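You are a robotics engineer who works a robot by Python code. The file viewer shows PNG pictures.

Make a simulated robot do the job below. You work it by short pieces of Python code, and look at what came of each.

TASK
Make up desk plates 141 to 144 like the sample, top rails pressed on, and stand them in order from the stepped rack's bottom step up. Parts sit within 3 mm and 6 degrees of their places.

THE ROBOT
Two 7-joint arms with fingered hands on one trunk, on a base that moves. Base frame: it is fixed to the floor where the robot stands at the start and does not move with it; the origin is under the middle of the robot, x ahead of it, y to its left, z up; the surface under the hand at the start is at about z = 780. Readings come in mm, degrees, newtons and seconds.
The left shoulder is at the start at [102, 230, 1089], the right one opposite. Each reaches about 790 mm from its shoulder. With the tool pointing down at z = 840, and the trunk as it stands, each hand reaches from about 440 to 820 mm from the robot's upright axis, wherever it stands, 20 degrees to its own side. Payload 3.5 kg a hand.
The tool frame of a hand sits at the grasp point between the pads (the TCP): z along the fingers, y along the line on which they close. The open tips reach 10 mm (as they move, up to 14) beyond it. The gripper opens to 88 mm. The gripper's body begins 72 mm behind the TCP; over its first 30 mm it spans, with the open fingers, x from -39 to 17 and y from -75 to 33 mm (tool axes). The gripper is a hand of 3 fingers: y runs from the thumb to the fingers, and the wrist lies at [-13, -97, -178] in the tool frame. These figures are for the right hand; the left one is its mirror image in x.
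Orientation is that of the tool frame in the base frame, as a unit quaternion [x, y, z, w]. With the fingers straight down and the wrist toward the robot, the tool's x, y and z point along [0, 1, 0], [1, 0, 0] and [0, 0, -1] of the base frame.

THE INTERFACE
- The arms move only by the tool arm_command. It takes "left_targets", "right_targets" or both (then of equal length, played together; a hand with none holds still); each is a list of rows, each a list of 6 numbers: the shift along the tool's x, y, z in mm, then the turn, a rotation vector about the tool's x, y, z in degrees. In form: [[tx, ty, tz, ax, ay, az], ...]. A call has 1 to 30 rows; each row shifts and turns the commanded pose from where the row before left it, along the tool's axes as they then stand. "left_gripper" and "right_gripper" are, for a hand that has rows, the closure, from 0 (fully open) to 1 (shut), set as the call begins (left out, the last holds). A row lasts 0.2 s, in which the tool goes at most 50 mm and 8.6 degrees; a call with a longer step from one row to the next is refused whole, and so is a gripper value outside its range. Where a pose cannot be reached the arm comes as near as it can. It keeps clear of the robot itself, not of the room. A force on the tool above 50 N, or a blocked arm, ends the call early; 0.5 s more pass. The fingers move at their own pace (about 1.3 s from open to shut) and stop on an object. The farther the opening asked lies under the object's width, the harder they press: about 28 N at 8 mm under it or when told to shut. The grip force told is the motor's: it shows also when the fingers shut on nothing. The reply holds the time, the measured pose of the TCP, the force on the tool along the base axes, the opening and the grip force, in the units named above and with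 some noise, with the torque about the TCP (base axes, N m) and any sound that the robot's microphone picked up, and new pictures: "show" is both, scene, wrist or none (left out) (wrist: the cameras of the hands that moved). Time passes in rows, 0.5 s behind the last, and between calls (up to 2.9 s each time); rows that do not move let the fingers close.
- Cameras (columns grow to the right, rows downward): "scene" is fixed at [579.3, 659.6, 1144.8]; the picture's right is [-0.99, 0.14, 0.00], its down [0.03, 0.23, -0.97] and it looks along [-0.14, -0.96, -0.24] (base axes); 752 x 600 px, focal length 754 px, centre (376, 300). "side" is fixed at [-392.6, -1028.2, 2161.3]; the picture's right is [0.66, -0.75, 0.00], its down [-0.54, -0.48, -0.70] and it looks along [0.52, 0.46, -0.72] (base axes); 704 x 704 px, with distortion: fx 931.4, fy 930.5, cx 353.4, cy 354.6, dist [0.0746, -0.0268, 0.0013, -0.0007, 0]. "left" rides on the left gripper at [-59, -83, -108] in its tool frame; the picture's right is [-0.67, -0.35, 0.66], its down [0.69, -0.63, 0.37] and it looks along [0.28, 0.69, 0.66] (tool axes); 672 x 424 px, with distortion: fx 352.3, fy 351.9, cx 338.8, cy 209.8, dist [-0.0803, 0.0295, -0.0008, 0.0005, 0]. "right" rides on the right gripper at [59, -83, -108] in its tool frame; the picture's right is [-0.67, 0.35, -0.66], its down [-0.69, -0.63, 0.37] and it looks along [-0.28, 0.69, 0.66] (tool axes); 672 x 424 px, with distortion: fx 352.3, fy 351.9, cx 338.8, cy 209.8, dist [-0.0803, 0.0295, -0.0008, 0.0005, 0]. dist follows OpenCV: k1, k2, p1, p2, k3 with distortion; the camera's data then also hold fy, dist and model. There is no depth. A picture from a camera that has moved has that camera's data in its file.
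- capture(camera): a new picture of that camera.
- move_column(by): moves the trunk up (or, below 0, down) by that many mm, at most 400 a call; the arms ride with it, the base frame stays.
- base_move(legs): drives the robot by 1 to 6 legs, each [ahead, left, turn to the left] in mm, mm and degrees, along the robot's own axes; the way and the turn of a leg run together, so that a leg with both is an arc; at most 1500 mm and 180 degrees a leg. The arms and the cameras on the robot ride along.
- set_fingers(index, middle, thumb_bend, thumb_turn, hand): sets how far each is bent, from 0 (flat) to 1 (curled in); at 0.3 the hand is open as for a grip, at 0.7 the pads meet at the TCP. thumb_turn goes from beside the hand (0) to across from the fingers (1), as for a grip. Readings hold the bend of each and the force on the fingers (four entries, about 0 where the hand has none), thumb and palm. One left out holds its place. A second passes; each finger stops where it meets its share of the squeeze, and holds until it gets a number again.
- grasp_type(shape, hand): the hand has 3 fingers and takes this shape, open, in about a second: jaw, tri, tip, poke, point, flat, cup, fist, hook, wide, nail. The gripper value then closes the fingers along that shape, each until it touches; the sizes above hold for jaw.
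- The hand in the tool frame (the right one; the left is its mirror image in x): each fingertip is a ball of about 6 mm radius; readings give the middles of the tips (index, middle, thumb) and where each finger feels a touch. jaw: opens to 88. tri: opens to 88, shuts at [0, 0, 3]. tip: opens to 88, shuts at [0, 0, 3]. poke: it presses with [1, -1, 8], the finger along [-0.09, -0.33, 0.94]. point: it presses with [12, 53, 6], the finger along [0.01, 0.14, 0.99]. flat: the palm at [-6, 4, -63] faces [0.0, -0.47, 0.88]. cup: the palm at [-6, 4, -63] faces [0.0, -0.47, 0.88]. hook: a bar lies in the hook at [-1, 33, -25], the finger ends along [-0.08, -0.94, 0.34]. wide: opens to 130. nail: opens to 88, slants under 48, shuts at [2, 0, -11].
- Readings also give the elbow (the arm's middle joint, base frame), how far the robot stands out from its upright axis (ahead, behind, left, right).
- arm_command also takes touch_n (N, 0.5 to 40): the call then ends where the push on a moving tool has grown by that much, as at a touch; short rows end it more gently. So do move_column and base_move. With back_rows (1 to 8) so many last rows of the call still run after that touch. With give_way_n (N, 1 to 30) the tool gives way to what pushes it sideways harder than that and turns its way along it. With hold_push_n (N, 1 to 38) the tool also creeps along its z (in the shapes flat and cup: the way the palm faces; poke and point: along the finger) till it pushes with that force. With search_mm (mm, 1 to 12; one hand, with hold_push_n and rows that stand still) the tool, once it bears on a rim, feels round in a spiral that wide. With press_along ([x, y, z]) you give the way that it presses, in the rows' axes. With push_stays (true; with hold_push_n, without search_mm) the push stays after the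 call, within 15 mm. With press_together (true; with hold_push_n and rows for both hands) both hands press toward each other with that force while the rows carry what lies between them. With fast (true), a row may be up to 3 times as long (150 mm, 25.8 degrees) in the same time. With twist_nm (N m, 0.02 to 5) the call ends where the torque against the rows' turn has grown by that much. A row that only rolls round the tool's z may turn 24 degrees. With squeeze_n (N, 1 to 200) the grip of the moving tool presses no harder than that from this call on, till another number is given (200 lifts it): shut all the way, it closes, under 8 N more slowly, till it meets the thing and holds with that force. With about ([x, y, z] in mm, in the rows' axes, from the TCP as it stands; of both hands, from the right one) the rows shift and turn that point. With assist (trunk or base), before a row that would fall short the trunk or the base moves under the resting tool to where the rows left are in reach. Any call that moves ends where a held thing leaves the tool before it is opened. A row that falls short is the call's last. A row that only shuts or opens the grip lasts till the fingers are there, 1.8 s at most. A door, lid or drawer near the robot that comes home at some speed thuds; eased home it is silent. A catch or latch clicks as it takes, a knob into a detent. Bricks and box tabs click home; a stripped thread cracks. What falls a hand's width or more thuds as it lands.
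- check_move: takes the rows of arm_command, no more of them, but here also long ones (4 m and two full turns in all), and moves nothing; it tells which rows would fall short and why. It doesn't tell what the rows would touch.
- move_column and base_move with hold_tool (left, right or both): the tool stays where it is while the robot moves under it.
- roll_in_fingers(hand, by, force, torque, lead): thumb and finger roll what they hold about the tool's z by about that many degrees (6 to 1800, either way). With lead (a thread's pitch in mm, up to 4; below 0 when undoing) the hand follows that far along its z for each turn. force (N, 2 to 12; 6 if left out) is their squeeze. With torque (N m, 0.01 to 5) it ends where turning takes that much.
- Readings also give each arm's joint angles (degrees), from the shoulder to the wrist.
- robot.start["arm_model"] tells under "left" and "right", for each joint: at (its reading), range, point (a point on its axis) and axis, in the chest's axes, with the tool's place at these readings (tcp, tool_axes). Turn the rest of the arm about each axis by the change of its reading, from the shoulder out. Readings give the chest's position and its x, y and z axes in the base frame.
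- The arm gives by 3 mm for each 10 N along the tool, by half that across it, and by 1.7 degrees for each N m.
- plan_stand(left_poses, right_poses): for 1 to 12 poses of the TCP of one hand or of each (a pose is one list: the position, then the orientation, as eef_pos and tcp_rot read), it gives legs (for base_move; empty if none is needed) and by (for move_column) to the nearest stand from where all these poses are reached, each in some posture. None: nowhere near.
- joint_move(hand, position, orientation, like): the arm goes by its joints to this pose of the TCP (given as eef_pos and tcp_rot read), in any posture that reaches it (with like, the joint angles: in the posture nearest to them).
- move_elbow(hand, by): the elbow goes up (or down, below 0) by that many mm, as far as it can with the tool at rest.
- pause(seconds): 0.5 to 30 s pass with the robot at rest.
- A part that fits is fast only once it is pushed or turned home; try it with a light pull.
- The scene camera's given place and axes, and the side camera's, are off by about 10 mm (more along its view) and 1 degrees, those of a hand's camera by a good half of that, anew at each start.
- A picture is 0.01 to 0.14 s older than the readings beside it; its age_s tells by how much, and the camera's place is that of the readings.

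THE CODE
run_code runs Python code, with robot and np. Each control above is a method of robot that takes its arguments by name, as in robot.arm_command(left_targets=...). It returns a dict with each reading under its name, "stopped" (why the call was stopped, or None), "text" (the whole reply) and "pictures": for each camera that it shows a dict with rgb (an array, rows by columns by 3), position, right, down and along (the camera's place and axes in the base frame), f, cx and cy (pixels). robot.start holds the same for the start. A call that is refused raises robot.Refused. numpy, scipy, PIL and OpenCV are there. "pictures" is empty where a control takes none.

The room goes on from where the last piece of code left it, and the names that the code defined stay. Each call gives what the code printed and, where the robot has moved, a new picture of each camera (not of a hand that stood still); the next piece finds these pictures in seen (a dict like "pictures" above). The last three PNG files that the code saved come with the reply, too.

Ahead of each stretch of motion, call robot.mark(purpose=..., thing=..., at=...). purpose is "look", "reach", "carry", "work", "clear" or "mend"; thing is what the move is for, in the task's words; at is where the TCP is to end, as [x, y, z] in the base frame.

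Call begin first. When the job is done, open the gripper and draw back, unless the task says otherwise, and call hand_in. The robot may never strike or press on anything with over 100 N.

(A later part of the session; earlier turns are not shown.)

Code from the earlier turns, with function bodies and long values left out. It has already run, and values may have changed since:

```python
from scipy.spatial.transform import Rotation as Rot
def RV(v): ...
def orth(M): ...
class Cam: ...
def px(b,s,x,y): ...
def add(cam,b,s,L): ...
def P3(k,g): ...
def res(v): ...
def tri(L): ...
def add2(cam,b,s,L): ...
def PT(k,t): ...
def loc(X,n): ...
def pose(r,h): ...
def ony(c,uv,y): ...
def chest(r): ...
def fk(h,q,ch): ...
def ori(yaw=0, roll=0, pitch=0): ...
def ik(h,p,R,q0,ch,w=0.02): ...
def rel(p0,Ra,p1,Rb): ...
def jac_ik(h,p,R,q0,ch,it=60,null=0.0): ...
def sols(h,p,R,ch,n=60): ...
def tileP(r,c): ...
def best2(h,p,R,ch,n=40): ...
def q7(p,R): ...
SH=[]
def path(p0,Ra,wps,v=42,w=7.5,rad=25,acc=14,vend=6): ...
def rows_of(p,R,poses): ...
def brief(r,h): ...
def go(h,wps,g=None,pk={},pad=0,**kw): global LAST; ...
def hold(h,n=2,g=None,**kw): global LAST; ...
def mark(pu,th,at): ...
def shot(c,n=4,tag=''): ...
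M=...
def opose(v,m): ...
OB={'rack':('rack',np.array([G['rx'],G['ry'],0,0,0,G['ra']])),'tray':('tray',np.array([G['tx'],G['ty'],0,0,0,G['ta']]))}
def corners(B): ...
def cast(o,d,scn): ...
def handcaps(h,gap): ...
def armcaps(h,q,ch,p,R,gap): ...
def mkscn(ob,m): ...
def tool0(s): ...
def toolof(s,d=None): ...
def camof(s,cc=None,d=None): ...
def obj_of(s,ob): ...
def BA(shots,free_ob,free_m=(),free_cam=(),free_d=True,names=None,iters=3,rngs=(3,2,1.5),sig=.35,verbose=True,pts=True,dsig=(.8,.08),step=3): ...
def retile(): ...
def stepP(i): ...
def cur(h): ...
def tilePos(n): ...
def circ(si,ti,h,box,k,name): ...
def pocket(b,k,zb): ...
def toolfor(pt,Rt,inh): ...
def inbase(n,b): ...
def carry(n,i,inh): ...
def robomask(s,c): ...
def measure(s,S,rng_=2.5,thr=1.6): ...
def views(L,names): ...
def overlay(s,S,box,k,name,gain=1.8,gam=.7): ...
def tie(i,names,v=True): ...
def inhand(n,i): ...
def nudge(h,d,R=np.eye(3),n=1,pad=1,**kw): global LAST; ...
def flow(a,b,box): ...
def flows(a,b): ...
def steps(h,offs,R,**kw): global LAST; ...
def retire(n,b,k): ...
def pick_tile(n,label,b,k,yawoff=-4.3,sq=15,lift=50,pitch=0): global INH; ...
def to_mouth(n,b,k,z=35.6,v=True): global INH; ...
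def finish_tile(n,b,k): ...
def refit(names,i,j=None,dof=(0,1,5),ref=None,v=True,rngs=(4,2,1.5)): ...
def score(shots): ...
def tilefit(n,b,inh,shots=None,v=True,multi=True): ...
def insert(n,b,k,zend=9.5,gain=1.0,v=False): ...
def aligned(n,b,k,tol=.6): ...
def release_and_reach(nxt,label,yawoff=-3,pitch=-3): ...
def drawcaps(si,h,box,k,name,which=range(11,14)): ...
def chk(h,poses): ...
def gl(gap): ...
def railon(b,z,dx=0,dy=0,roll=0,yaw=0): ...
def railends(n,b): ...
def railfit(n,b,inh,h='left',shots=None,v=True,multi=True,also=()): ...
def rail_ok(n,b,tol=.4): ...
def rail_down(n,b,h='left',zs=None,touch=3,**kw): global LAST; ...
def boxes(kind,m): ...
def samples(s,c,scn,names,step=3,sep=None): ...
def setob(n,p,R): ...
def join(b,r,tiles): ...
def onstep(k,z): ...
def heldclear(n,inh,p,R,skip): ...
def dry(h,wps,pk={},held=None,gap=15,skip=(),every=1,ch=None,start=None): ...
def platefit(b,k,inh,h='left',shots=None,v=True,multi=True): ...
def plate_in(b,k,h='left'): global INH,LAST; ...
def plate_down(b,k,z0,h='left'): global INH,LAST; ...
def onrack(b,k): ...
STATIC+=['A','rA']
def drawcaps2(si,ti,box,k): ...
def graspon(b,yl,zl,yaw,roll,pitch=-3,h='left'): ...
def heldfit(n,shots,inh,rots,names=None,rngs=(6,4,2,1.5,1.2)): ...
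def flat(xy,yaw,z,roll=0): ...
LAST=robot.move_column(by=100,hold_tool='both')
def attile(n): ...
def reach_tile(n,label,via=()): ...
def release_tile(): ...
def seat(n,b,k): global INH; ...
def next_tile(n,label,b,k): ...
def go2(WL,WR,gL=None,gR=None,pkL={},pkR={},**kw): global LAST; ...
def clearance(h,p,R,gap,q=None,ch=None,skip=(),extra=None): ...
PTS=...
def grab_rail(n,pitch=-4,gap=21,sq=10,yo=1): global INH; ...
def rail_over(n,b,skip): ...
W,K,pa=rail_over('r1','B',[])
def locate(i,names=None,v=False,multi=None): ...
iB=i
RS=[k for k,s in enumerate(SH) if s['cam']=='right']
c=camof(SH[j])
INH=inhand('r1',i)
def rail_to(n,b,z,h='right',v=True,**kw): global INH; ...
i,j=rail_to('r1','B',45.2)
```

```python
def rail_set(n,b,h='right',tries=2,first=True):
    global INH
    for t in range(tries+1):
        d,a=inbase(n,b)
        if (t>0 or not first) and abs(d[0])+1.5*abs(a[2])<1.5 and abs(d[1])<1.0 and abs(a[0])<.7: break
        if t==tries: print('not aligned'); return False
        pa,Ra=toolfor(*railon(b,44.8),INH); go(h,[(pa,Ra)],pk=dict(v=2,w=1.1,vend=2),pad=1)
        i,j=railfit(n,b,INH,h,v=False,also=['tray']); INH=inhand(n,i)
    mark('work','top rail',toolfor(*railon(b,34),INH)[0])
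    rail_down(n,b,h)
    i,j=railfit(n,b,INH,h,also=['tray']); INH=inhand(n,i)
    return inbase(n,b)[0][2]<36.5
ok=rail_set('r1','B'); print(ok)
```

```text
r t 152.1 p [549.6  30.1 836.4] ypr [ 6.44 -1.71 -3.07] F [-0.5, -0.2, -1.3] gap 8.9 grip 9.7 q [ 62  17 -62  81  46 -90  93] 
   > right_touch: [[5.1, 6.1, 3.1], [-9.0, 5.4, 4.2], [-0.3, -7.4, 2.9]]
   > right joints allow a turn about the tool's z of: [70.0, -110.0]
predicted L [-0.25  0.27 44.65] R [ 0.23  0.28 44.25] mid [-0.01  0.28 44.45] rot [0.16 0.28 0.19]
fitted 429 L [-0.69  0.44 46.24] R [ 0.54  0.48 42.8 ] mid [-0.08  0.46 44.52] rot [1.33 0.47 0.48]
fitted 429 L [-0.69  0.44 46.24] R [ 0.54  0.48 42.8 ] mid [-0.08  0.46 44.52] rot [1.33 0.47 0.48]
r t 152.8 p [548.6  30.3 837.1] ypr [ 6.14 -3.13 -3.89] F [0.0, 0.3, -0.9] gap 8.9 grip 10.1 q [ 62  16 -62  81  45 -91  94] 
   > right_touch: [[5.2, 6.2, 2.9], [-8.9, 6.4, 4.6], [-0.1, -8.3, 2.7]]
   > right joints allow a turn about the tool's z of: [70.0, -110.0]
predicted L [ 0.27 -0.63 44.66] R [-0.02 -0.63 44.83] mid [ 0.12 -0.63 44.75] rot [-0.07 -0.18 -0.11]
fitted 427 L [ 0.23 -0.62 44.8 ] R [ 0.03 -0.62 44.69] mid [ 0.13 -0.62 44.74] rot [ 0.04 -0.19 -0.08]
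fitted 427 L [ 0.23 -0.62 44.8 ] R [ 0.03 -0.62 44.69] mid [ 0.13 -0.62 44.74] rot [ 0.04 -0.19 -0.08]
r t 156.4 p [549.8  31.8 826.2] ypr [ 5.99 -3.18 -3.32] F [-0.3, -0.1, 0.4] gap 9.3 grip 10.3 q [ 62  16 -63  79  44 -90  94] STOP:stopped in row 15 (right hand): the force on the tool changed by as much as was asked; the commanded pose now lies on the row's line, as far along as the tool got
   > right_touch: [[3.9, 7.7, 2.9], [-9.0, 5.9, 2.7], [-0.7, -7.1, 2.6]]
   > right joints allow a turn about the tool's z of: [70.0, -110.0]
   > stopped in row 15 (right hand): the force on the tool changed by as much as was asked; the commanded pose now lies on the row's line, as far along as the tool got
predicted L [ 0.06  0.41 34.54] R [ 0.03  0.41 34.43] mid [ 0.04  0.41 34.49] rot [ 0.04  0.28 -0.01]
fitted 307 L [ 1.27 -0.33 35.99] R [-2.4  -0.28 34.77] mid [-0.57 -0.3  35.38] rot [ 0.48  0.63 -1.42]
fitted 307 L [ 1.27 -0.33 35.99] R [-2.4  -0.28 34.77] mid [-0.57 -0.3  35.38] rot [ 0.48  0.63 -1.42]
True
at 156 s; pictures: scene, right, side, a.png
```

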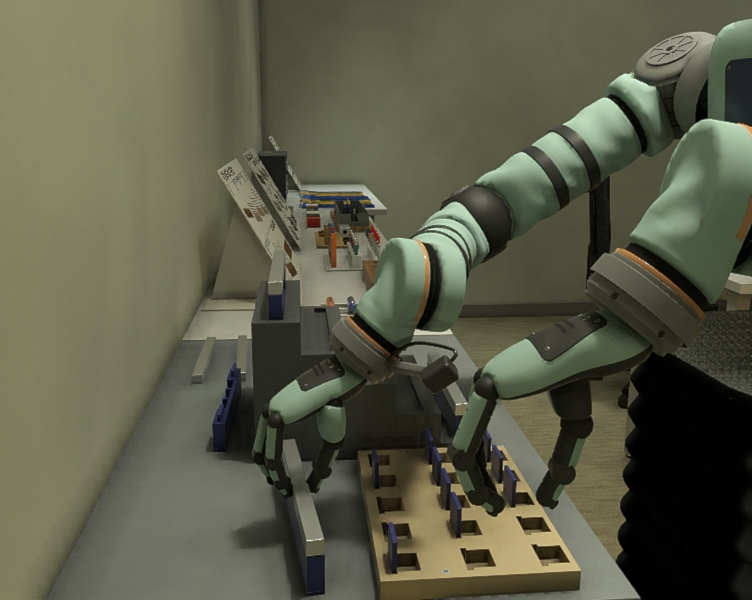

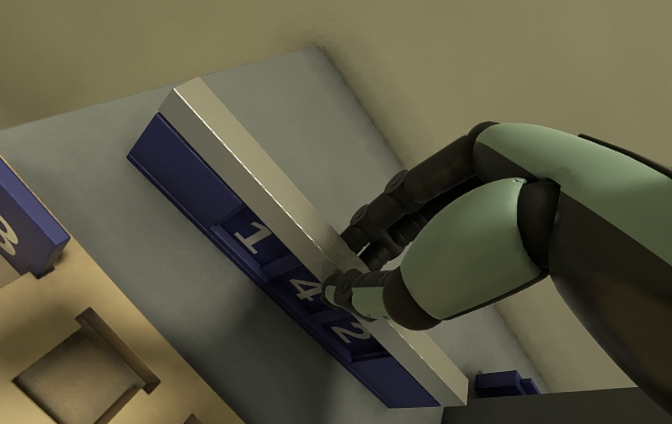

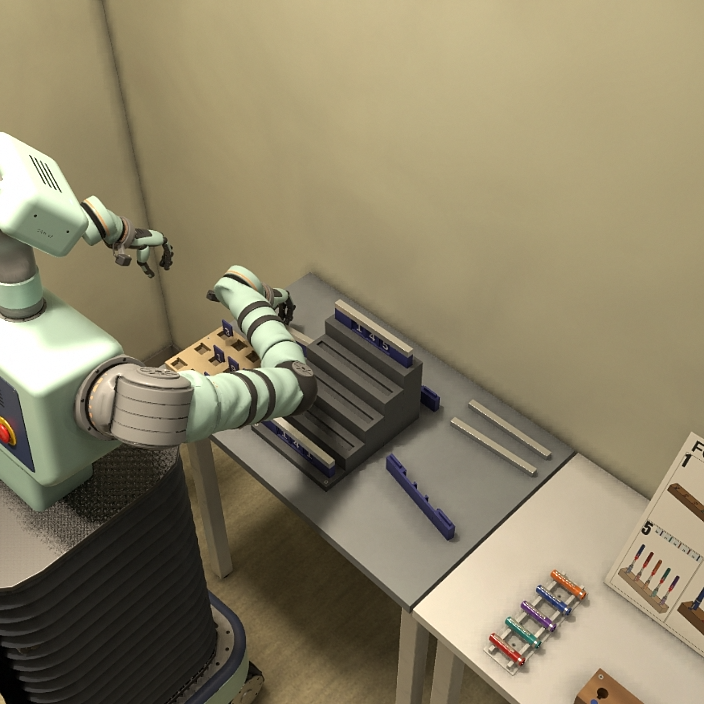

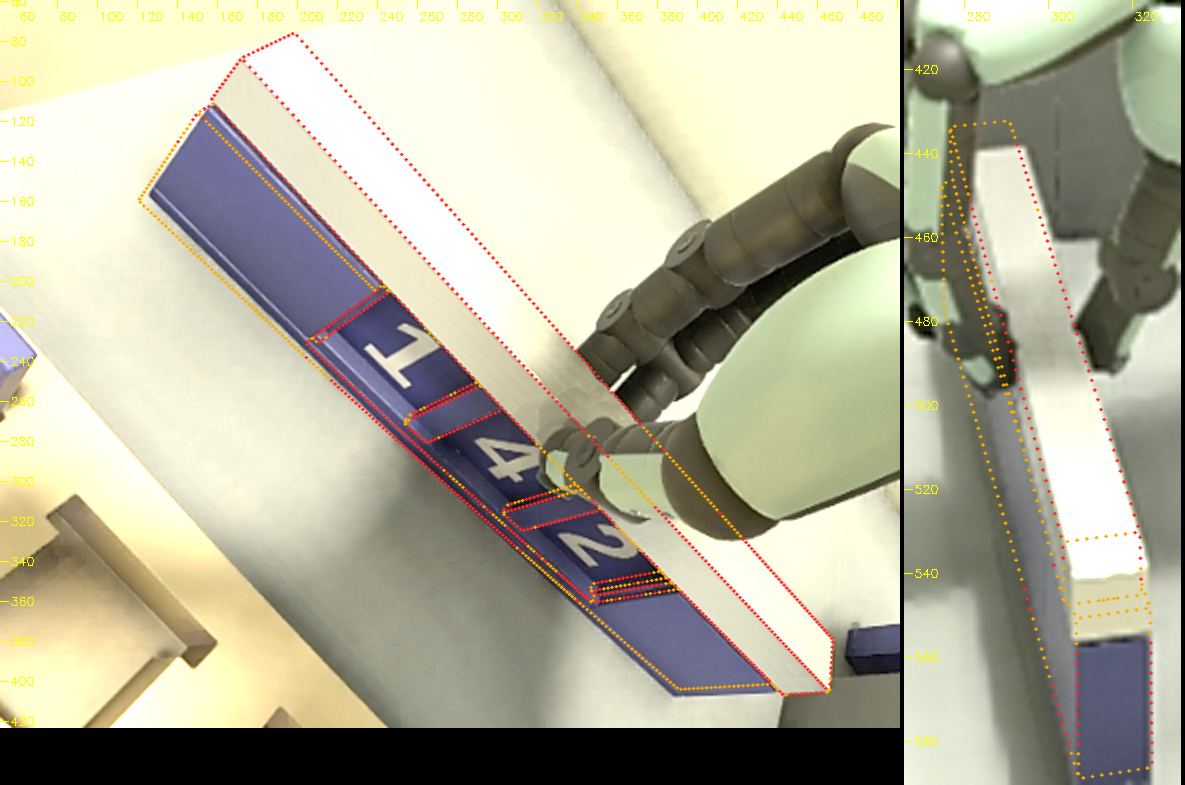

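```python
def both(n,b,i,j,dof=(0,1,5),v=True):
    c=camof(SH[j]); c.cx,c.cy=SH[j]['cx'],SH[j]['cy']
    ref=[k for k in STATIC if k not in(n,b)]; locate(i,ref,multi=True)
    pr,Rr=opose(OB[n][1],M); zb=OB[n][1][2]-35 if 2 in dof else 0
    OB[b][1][:]=[pr[0],pr[1],zb,0,0,OB[n][1][5]]
    BA([i,j],{b:list(dof),n:list(range(6))},names=[n,b]+ref,pts=False,rngs=(4,3,2,1.5),iters=4,dsig=(1.8,.15),verbose=False)
    print(b,OB[b][1],railends(n,b))
    if v: views([(i,(52,60,502,424) if SH[i]['cam']=='right' else (170,60,620,424),2),(j,(265,420,340,600),4)],[n,b])
both('r1','B',i,j,v=False); INH=inhand('r1',i)
def press(n,b,h='right'):
    global INH
    steps(h,[[0,0,-z] for z in np.arange(.7,7.8,.7)]+[[0,0,-7.7]]*2,np.eye(3),touch_n=12)
    i,j=shot(h),shot('scene'); carry(n,i,INH); OB[n][1][2]=34.3; both(n,b,i,j); INH=inhand(n,i); return 'snap' in LAST['text']
if inbase('r1','B')[0][2]<36.5 and abs(inbase('r1','B')[1][2])<.6: print(press('r1','B'))
```

```text
B [549.46  31.35   0.     0.     0.     5.9 ] L [ 1.4  -0.94 36.93] R [-0.86 -0.92 35.35] mid [ 0.27 -0.93 36.14] rot [ 0.55 -8.06 -0.92]
at 156 s; pictures: none, as the robot has not moved
```

```python
def both(n,b,i,j,dof=(0,1,5),v=True,zr=35.3,zb=0,yaws=(-3,-2,-1,0,1,2)):
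    c=camof(SH[j]); c.cx,c.cy=SH[j]['cx'],SH[j]['cy']
    ref=[k for k in STATIC if k not in(n,b)]; locate(i,ref,multi=True); v0=OB[b][1].copy(); out=[]; d0=SH[i]['d'].copy()
    for y in yaws:
        SH[i]['d'][:]=d0; OB[b][1][:]=[v0[0],v0[1],zb,0,0,v0[5]+y]; OB[n][1][:]=OB[b][1]+[0,0,zr,0,0,0]
        BA([i,j],{b:list(dof),n:list(range(6))},names=[n,b],free_d=False,pts=False,rngs=(4,3,2,1.5),iters=4,verbose=False)
        out.append((score([i,j]),OB[b][1].copy(),OB[n][1].copy()))
    out.sort(key=lambda x:-x[0]); OB[b][1][:]=out[0][1]; OB[n][1][:]=out[0][2]
    print([round(x[0]) for x in out],b,OB[b][1],railends(n,b))
    if v: views([(i,(52,60,502,424) if SH[i]['cam']=='right' else (170,60,620,424),2),(j,(265,420,340,600),4)],[n,b])
OB['B'][1][:]=[549.4,31.62,0,0,0,5.88]
both('r1','B',i,j,dof=(0,1,4,5)); INH=inhand('r1',i); print(SH[i]['d'])
```

```text
[449, 412, 396, 376, 365, 151] B [549.29  31.58   0.     0.     0.09   5.91] L [-3.66  0.74 37.89] R [-0.59  0.77 37.45] mid [-2.12  0.75 37.67] rot [ 0.21 -3.87  1.18]
[ 0.41  1.67 -1.02 -0.09 -0.06 -0.03]
at 156 s; pictures: a.png
```

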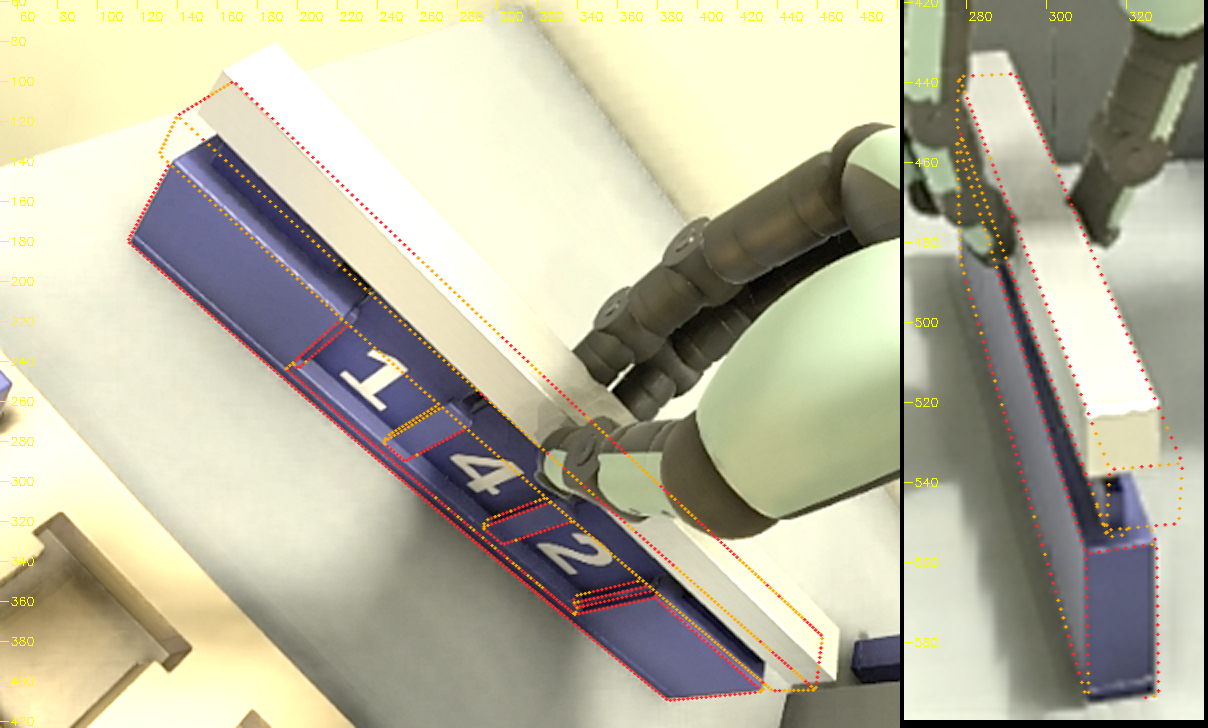

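```python
def last(c): return max(k for k,s in enumerate(SH) if s['cam']==c)
i,j=last('right'),last('scene')
OB['B'][1][:]=[549.4,31.62,0,0,0,5.88]
both('r1','B',i,j,dof=(0,1,4,5)); INH=inhand('r1',i)
def press(n,b,h='right'):
    global INH
    steps(h,[[0,0,-z] for z in np.arange(.7,7.8,.7)]+[[0,0,-7.7]]*2,np.eye(3),touch_n=12); snap='snap' in LAST['text']
    i,j=shot(h),shot('scene'); both(n,b,i,j,dof=(0,1,4,5),zr=34.3,yaws=(-1,0,1)); INH=inhand(n,i); return snap
d,a=inbase('r1','B')
if d[2]<36.5 and abs(a[2])<.5 and abs(d[0])<.9 and abs(OB['B'][1][4])<1.5: print(press('r1','B'))
```

```text
[516, 516, 509, 492, 474, 387] B [548.83  29.99   0.     0.     2.19   4.6 ] L [-0.46  0.2  34.29] R [-1.16  0.2  34.51] mid [-0.81  0.2  34.4 ] rot [-0.09 -1.84 -0.27]
at 156 s; pictures: a.png
```

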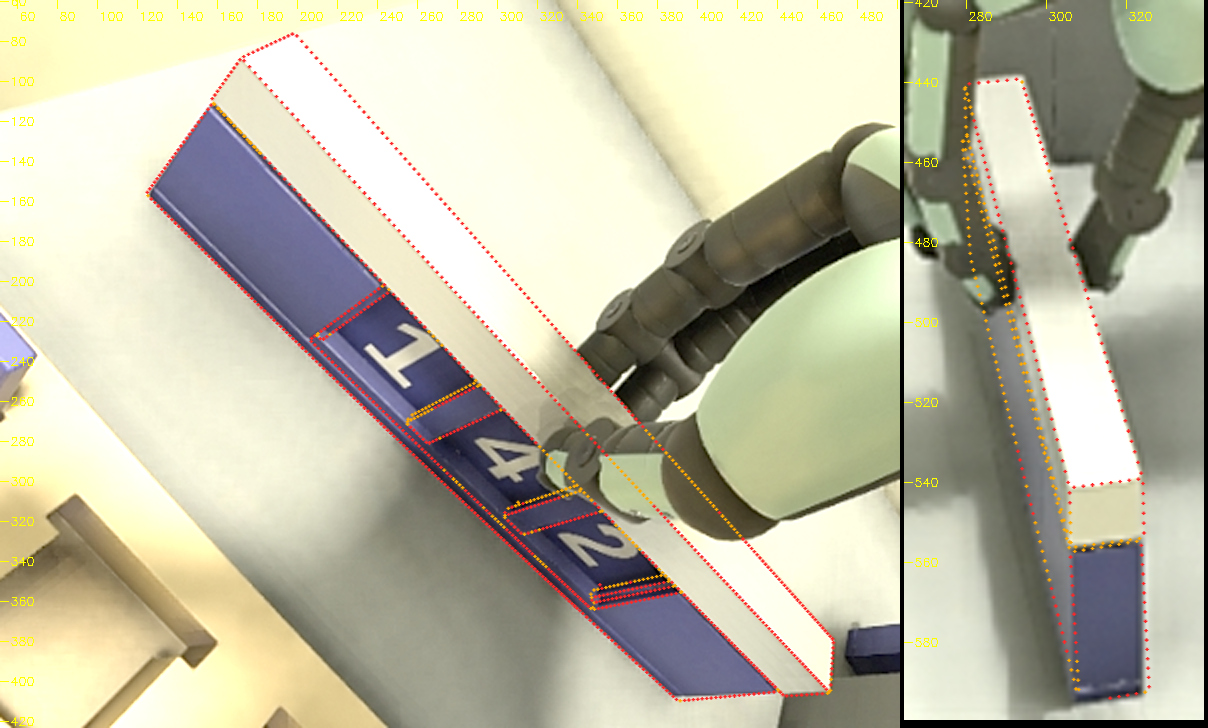

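```python
print(press('r1','B'))
```

```text
r t 159.2 p [549.1  31.7 824.9] ypr [ 5.99 -3.1  -3.41] F [0.4, 0.2, 12.3] gap 10.1 grip 10.0 q [ 62  15 -63  79  43 -89  93] 
   > left_mean force: [-0.1, -0.11, -0.42]
   > right_mean force: [-0.23, -0.65, 10.87]
   > right_touch: [[3.8, 7.8, 3.1], [-10.0, 6.3, 2.9], [-1.1, -6.8, 1.7]]
   > right joints allow a turn about the tool's z of: [70.0, -110.0]
   > heard: snap
[582, 582, 523] B [549.07  30.98   0.     0.     0.84   4.41] L [-0.13 -0.1  34.01] R [-0.7  -0.1  34.12] mid [-0.41 -0.1  34.06] rot [-0.04 -0.27 -0.22]
True
at 159 s; pictures: scene, side, a.png
```

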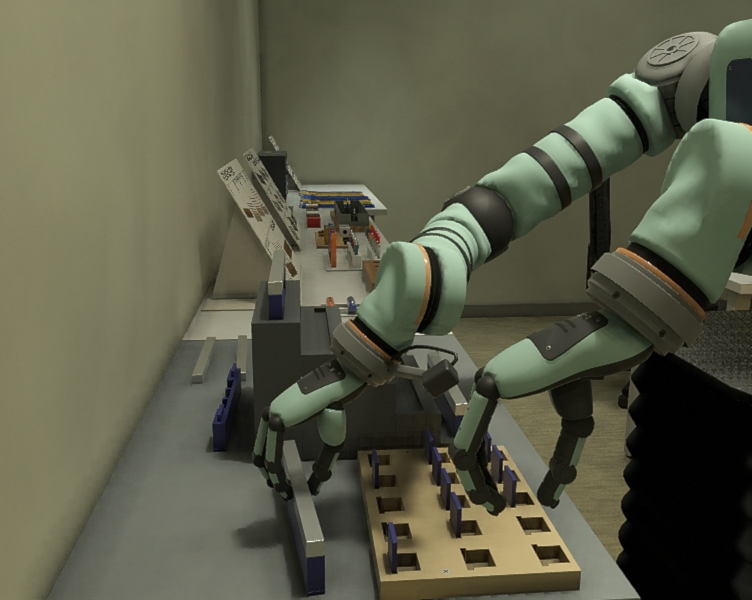

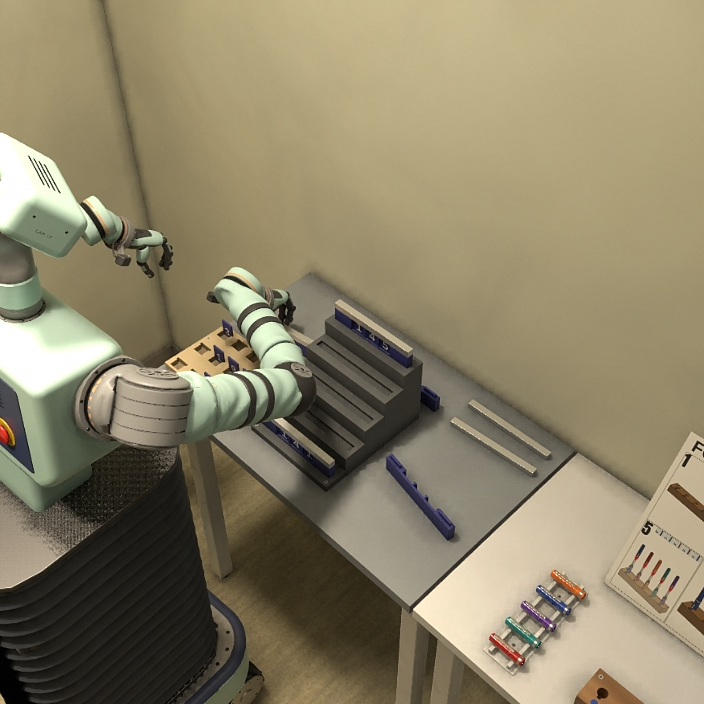

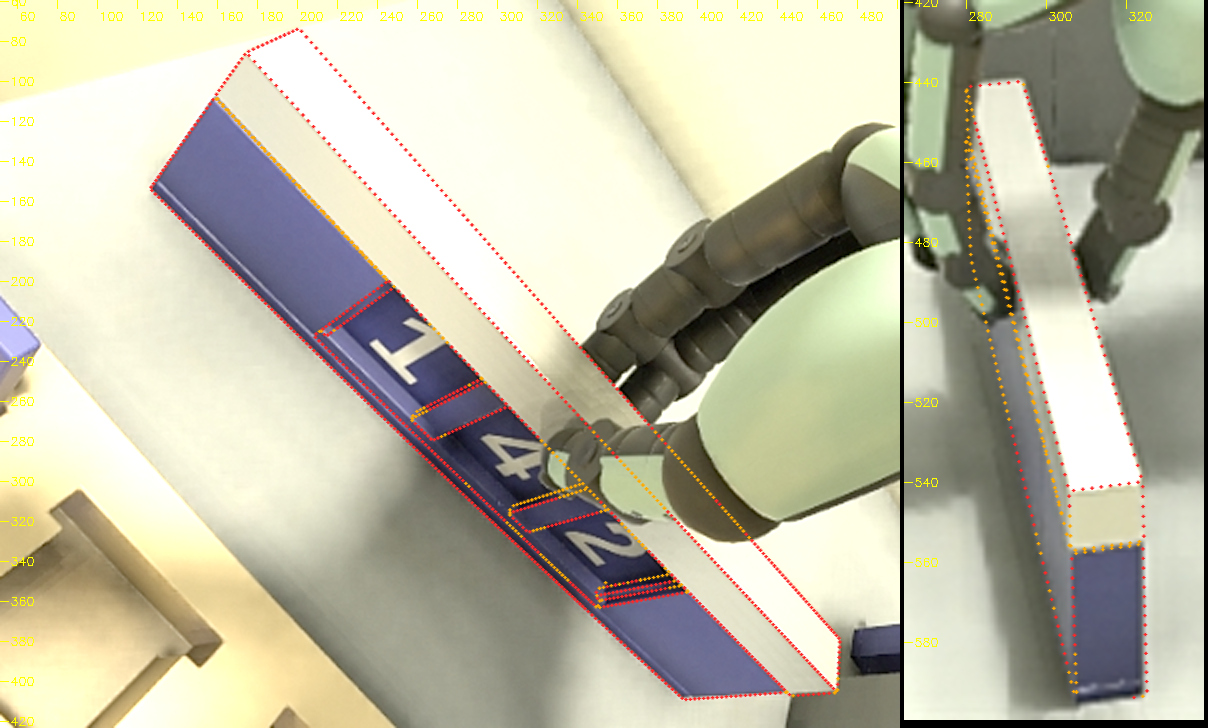

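```python
def pull(n,b,tiles,h='right'):
    global INH
    mark('work','top rail',cur(h)[0]+[0,0,8])
    steps(h,[[0,0,z] for z in (2,4,6,8,10,12,13,13,13,13)],np.eye(3))
    i,j=shot(h),shot('scene'); STATIC.remove(b)
    both(n,b,i,j,dof=range(6),zr=34.3,zb=6,yaws=(-2,-1,0,1,2))
    ok=OB[b][1][2]>3 and inbase(n,b)[0][2]<35.2
    if ok:
        join(b,n,tiles); BA([i,j],{b:list(range(6))},free_d=False,names=[b,'r'+b],pts=False,rngs=(1.5,1.2),iters=2,step=2,verbose=False); INH=inhand(b,i)
    return ok
def plate_path(b,k,h='right'):
    p,R=cur(h); pa,Ra=toolfor(*onstep(k,10),INH); top=pa[2]+(52 if k<3 else 62); x=pa[0]-(4 if k<3 else 12)
    W=[(p+[0,2,45],R),([(p[0]+x)/2,p[1]+10,max(top-15,905)],R),([x,-10,top],Ra),([x,pa[1]+25,top],Ra),(pa+[0,0,25],Ra),(pa,Ra)]; K=dict(v=34,w=5,acc=8,rad=18,vend=4)
    dry(h,W,K,b,gap=12,skip=[b,'r'+b]); return W,K,pa
ok=pull('r1','B',['t03','t04','t14']); print(ok)
if ok: W,K,pa=plate_path('B',1)
```

```text
r t 161.4 p [548.8  32.  832.6] ypr [ 5.99 -3.34 -3.32] F [0.3, 0.6, -0.4] gap 7.8 grip 9.5 q [ 62  16 -62  80  44 -91  93] 
   > left_mean force: [-0.46, 0.19, -0.29]
   > right_mean force: [-0.05, -0.1, -1.51]
   > right_touch: [[5.2, 7.2, 4.0], [-9.0, 5.8, 3.0], [-0.1, -7.0, 3.7]]
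   > right joints allow a turn about the tool's z of: [70.0, -110.0]
[502, 459, 424, 415, 230] B [549.55  28.9    4.48  -3.03   0.54   3.61] L [-0.31  1.   34.32] R [-1.17  1.01 35.13] mid [-0.74  1.   34.73] rot [-0.31  0.18 -0.34]
True
rows 18 arm (16.5, 'rack', 0, 17) held (18.3, 'rack', 15) end q [  24   54  -35  136   52 -104   95] 0.1
every row is in reach
at 161 s; pictures: scene, right, side, a.png
```

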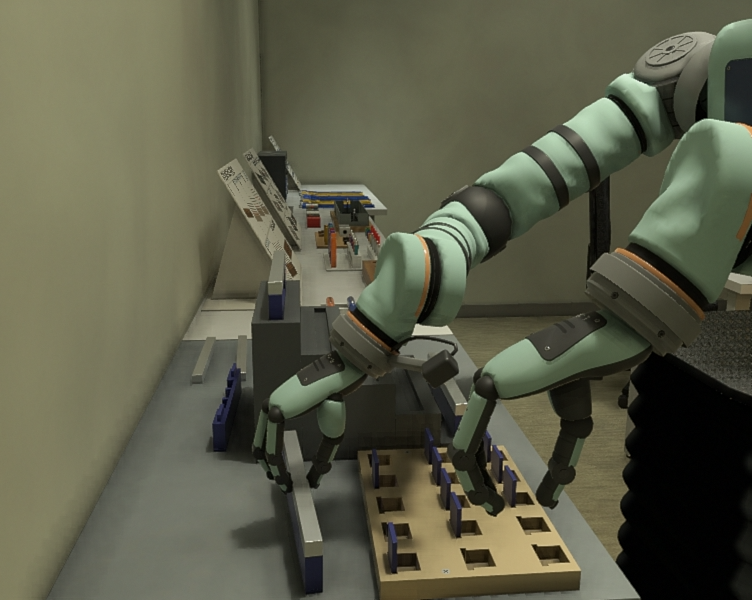

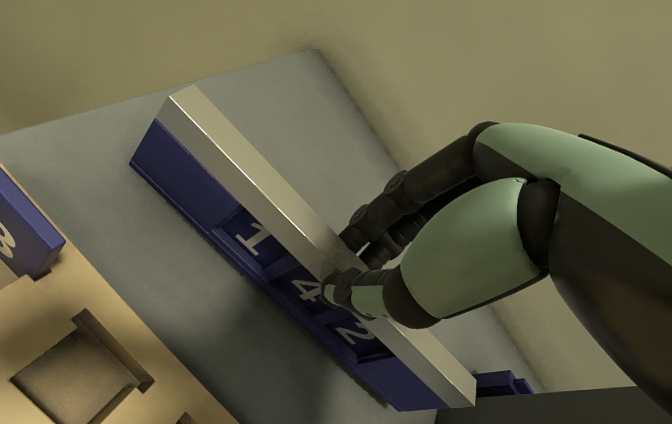

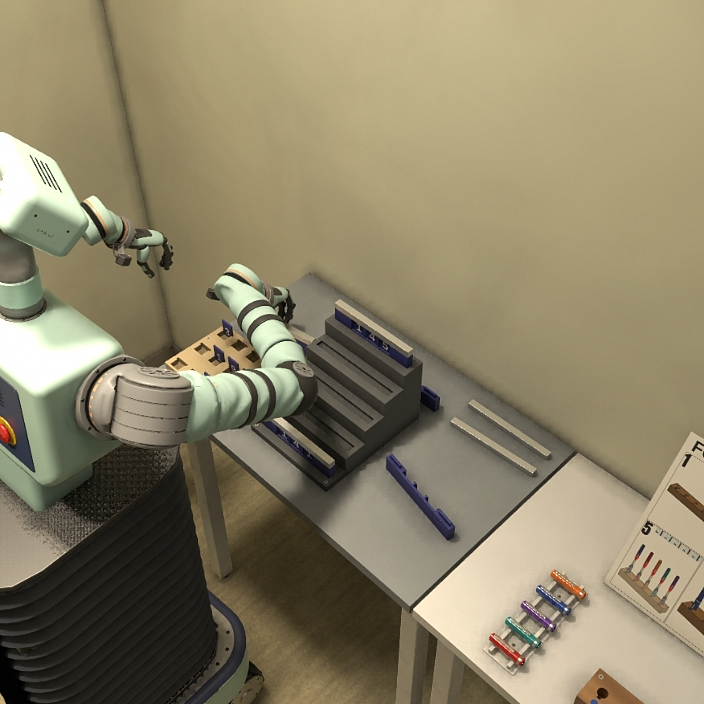

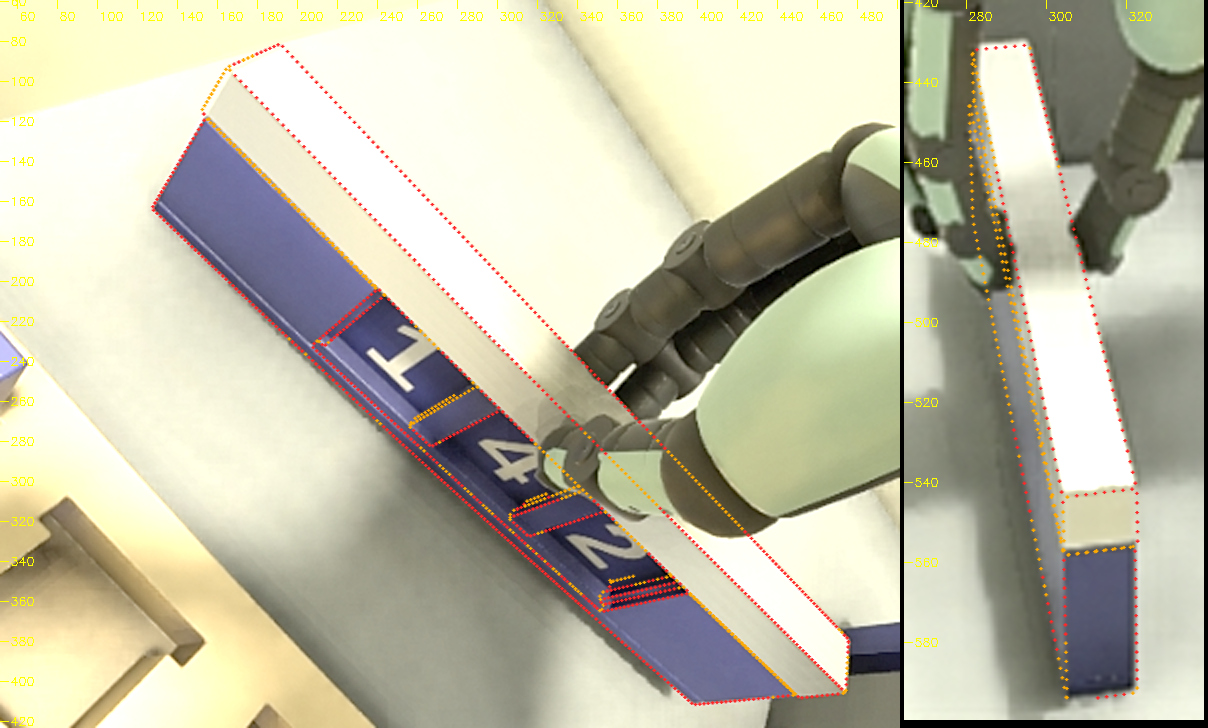

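```python
heldfit('B',[last('right'),last('scene')],INH,[[0,0,0],[.7,0,0],[-.7,0,0]],names=['B','rB']); INH=inhand('B',last('right'))
def plate_path(b,k,h='right'):
    p,R=cur(h); pa,Ra=toolfor(*onstep(k,14),INH); top=pa[2]+(48 if k<3 else 58); x=pa[0]-(4 if k<3 else 12)
    W=[(p+[0,2,45],R),([(p[0]+x)/2,p[1]+10,max(top-15,905)],R),([x,-10,top],Ra),([x,pa[1]+25,top],Ra),(pa+[0,0,22],Ra),(pa,Ra)]; K=dict(v=34,w=5,acc=8,rad=18,vend=4)
    dry(h,W,K,b,gap=12,skip=[b,'r'+b]); return W,K,pa
W,K,pa=plate_path('B',1)
mark('carry','desk plate 142',pa-[0,0,20])
go('right',W,pk=K,pad=2)
i,j=platefit('B',1,INH,'right'); INH=inhand('B',i)
```

```text
B [499, 499, 499] [549.59  28.86   4.45  -2.98   0.36   3.66] end heights -0.43595941866351495 9.328733571118619
rows 18 arm (20.2, 'rack', 0, 17) held (18.4, 'rack', 15) end q [  23   53  -33  136   53 -106   94] 0.0
every row is in reach
r t 165.8 p [ 406.5 -211.6  891.5] ypr [-0.9  -0.29 -3.89] F [0.0, -1.0, -2.6] gap 8.3 grip 10.4 q [  23   52  -32  137   54 -107   93] 
   > left_mean force: [-0.17, -0.5, 0.2]
   > right_mean force: [-0.06, -0.22, -1.6]
   > right_touch: [[5.8, 7.2, 3.7], [-9.4, 6.1, 2.8], [-0.3, -8.5, 3.6]]
   > right joints allow a turn about the tool's z of: [40.0, -310.0]
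predicted L [-0.32 -2.7  14.71] R [-0.45 -2.7  14.2 ] rot [ 0.16  0.08 -0.04]
fitted 568 L [-3.33 -2.93 13.51] R [ 1.08 -2.88 14.76] rot [-0.39  0.81  1.34]
fitted 568 L [-3.33 -2.93 13.51] R [ 1.08 -2.88 14.76] rot [-0.39  0.81  1.34]
at 166 s; pictures: scene, right, side, a.png
```

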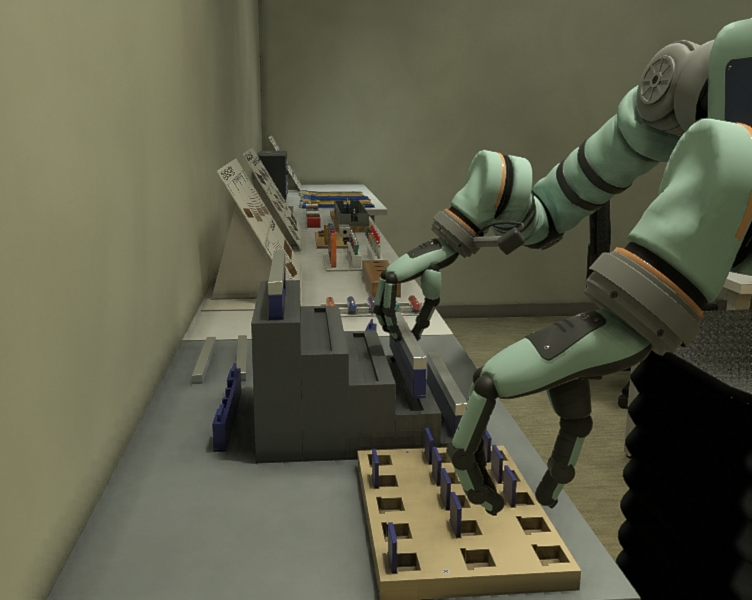

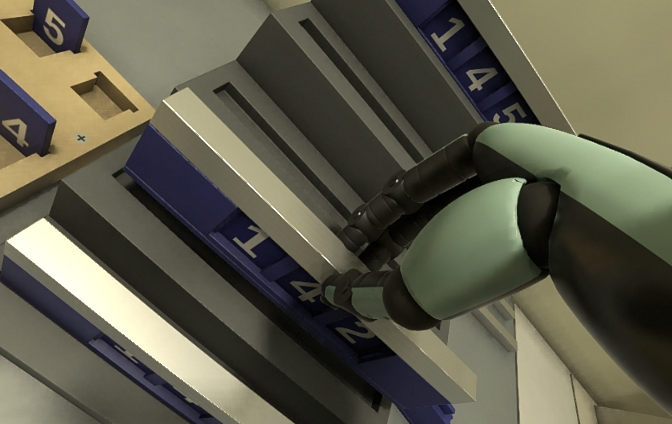

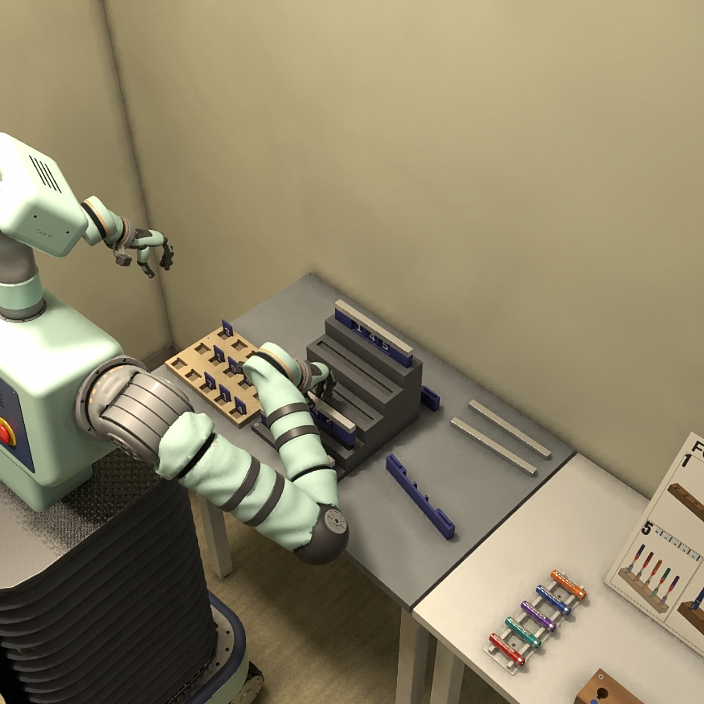

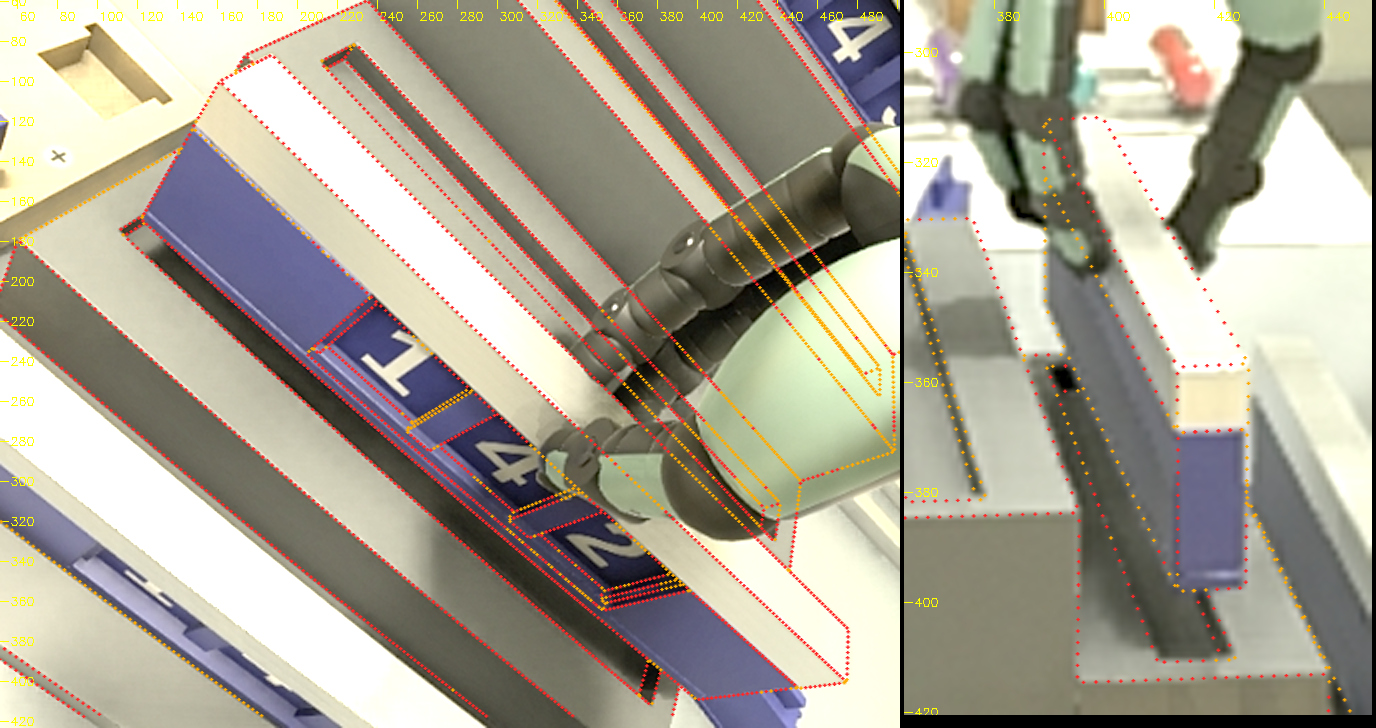

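```python
def plate_in(b,k,h='right'):
    global INH
    p1,Ra=toolfor(*onstep(k,7),INH); pa,Ra=toolfor(*onstep(k,2.8),INH); W=[(p1,Ra),(pa,Ra)]
    for t in range(3):
        go(h,W,pk=dict(v=4,w=1.5,vend=2,rad=1),pad=1)
        i,j=platefit(b,k,INH,h,v=False,multi=True); INH=inhand(b,i)
        p,R=onstep(k,0); pt,Rt=opose(OB[b][1],M); d=(pt-p)@R; a=Rot.from_matrix(R.T@Rt).as_rotvec(degrees=True)
        if abs(d[0])+1.64*abs(a[2])<2.0 and abs(d[1])<1.5 and abs(a[0])<.8: break
        if t==2: print('not aligned'); return False
        W=[toolfor(*onstep(k,2.3),INH)]
    plate_down(b,k,d[2],h)
    p,R=onstep(k,0); pt,Rt=opose(OB[b][1],M); return max(((pt+Rt@[0,s*94,0]-p)@R)[2] for s in (1,-1))<-4.5
ok=plate_in('B',1); print(ok)
```

```text
r t 167.2 p [ 407.1 -207.8  880.6] ypr [-1.86  0.08 -4.7 ] F [-0.2, -0.4, -1.5] gap 8.3 grip 10.4 q [  21   51  -33  136   49 -105   94] 
   > right_touch: [[5.1, 6.2, 3.8], [-8.9, 7.4, 3.1], [-0.6, -8.9, 2.9]]
   > right joints allow a turn about the tool's z of: [70.0, -310.0]
predicted L [-0.49  0.06  2.93] R [0.46 0.06 2.9 ] rot [ 0.01 -0.08  0.29]
fitted 568 L [-0.6  -0.08  2.87] R [ 0.55 -0.07  3.07] rot [-0.06 -0.11  0.35]
fitted 568 L [-0.6  -0.08  2.87] R [ 0.55 -0.07  3.07] rot [-0.06 -0.11  0.35]
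r t 168.5 p [ 407.  -207.1  877.6] ypr [-2.35  0.1  -4.7 ] F [-0.8, 0.2, 1.0] gap 7.4 grip 9.6 q [  21   50  -34  136   48 -105   94] STOP:stopped in row 4 (right hand): the force on the tool changed by as much as was asked; the commanded pose now lies on the row's line, as far along as the tool got
   > right_touch: [[5.6, 7.7, 4.2], [-8.8, 5.5, 4.4], [0.3, -7.8, 2.7]]
   > right joints allow a turn about the tool's z of: [70.0, -310.0]
   > stopped in row 4 (right hand): the force on the tool changed by as much as was asked; the commanded pose now lies on the row's line, as far along as the tool got
predicted L [0.31 0.9  0.58] R [-0.41  0.91  1.02] rot [-0.13 -0.02 -0.22]
fitted 558 L [3.26 1.5  1.35] R [-0.8   1.55  0.39] rot [ 0.27 -1.57 -1.24]
False
at 169 s; pictures: scene, right, side, a.png
```

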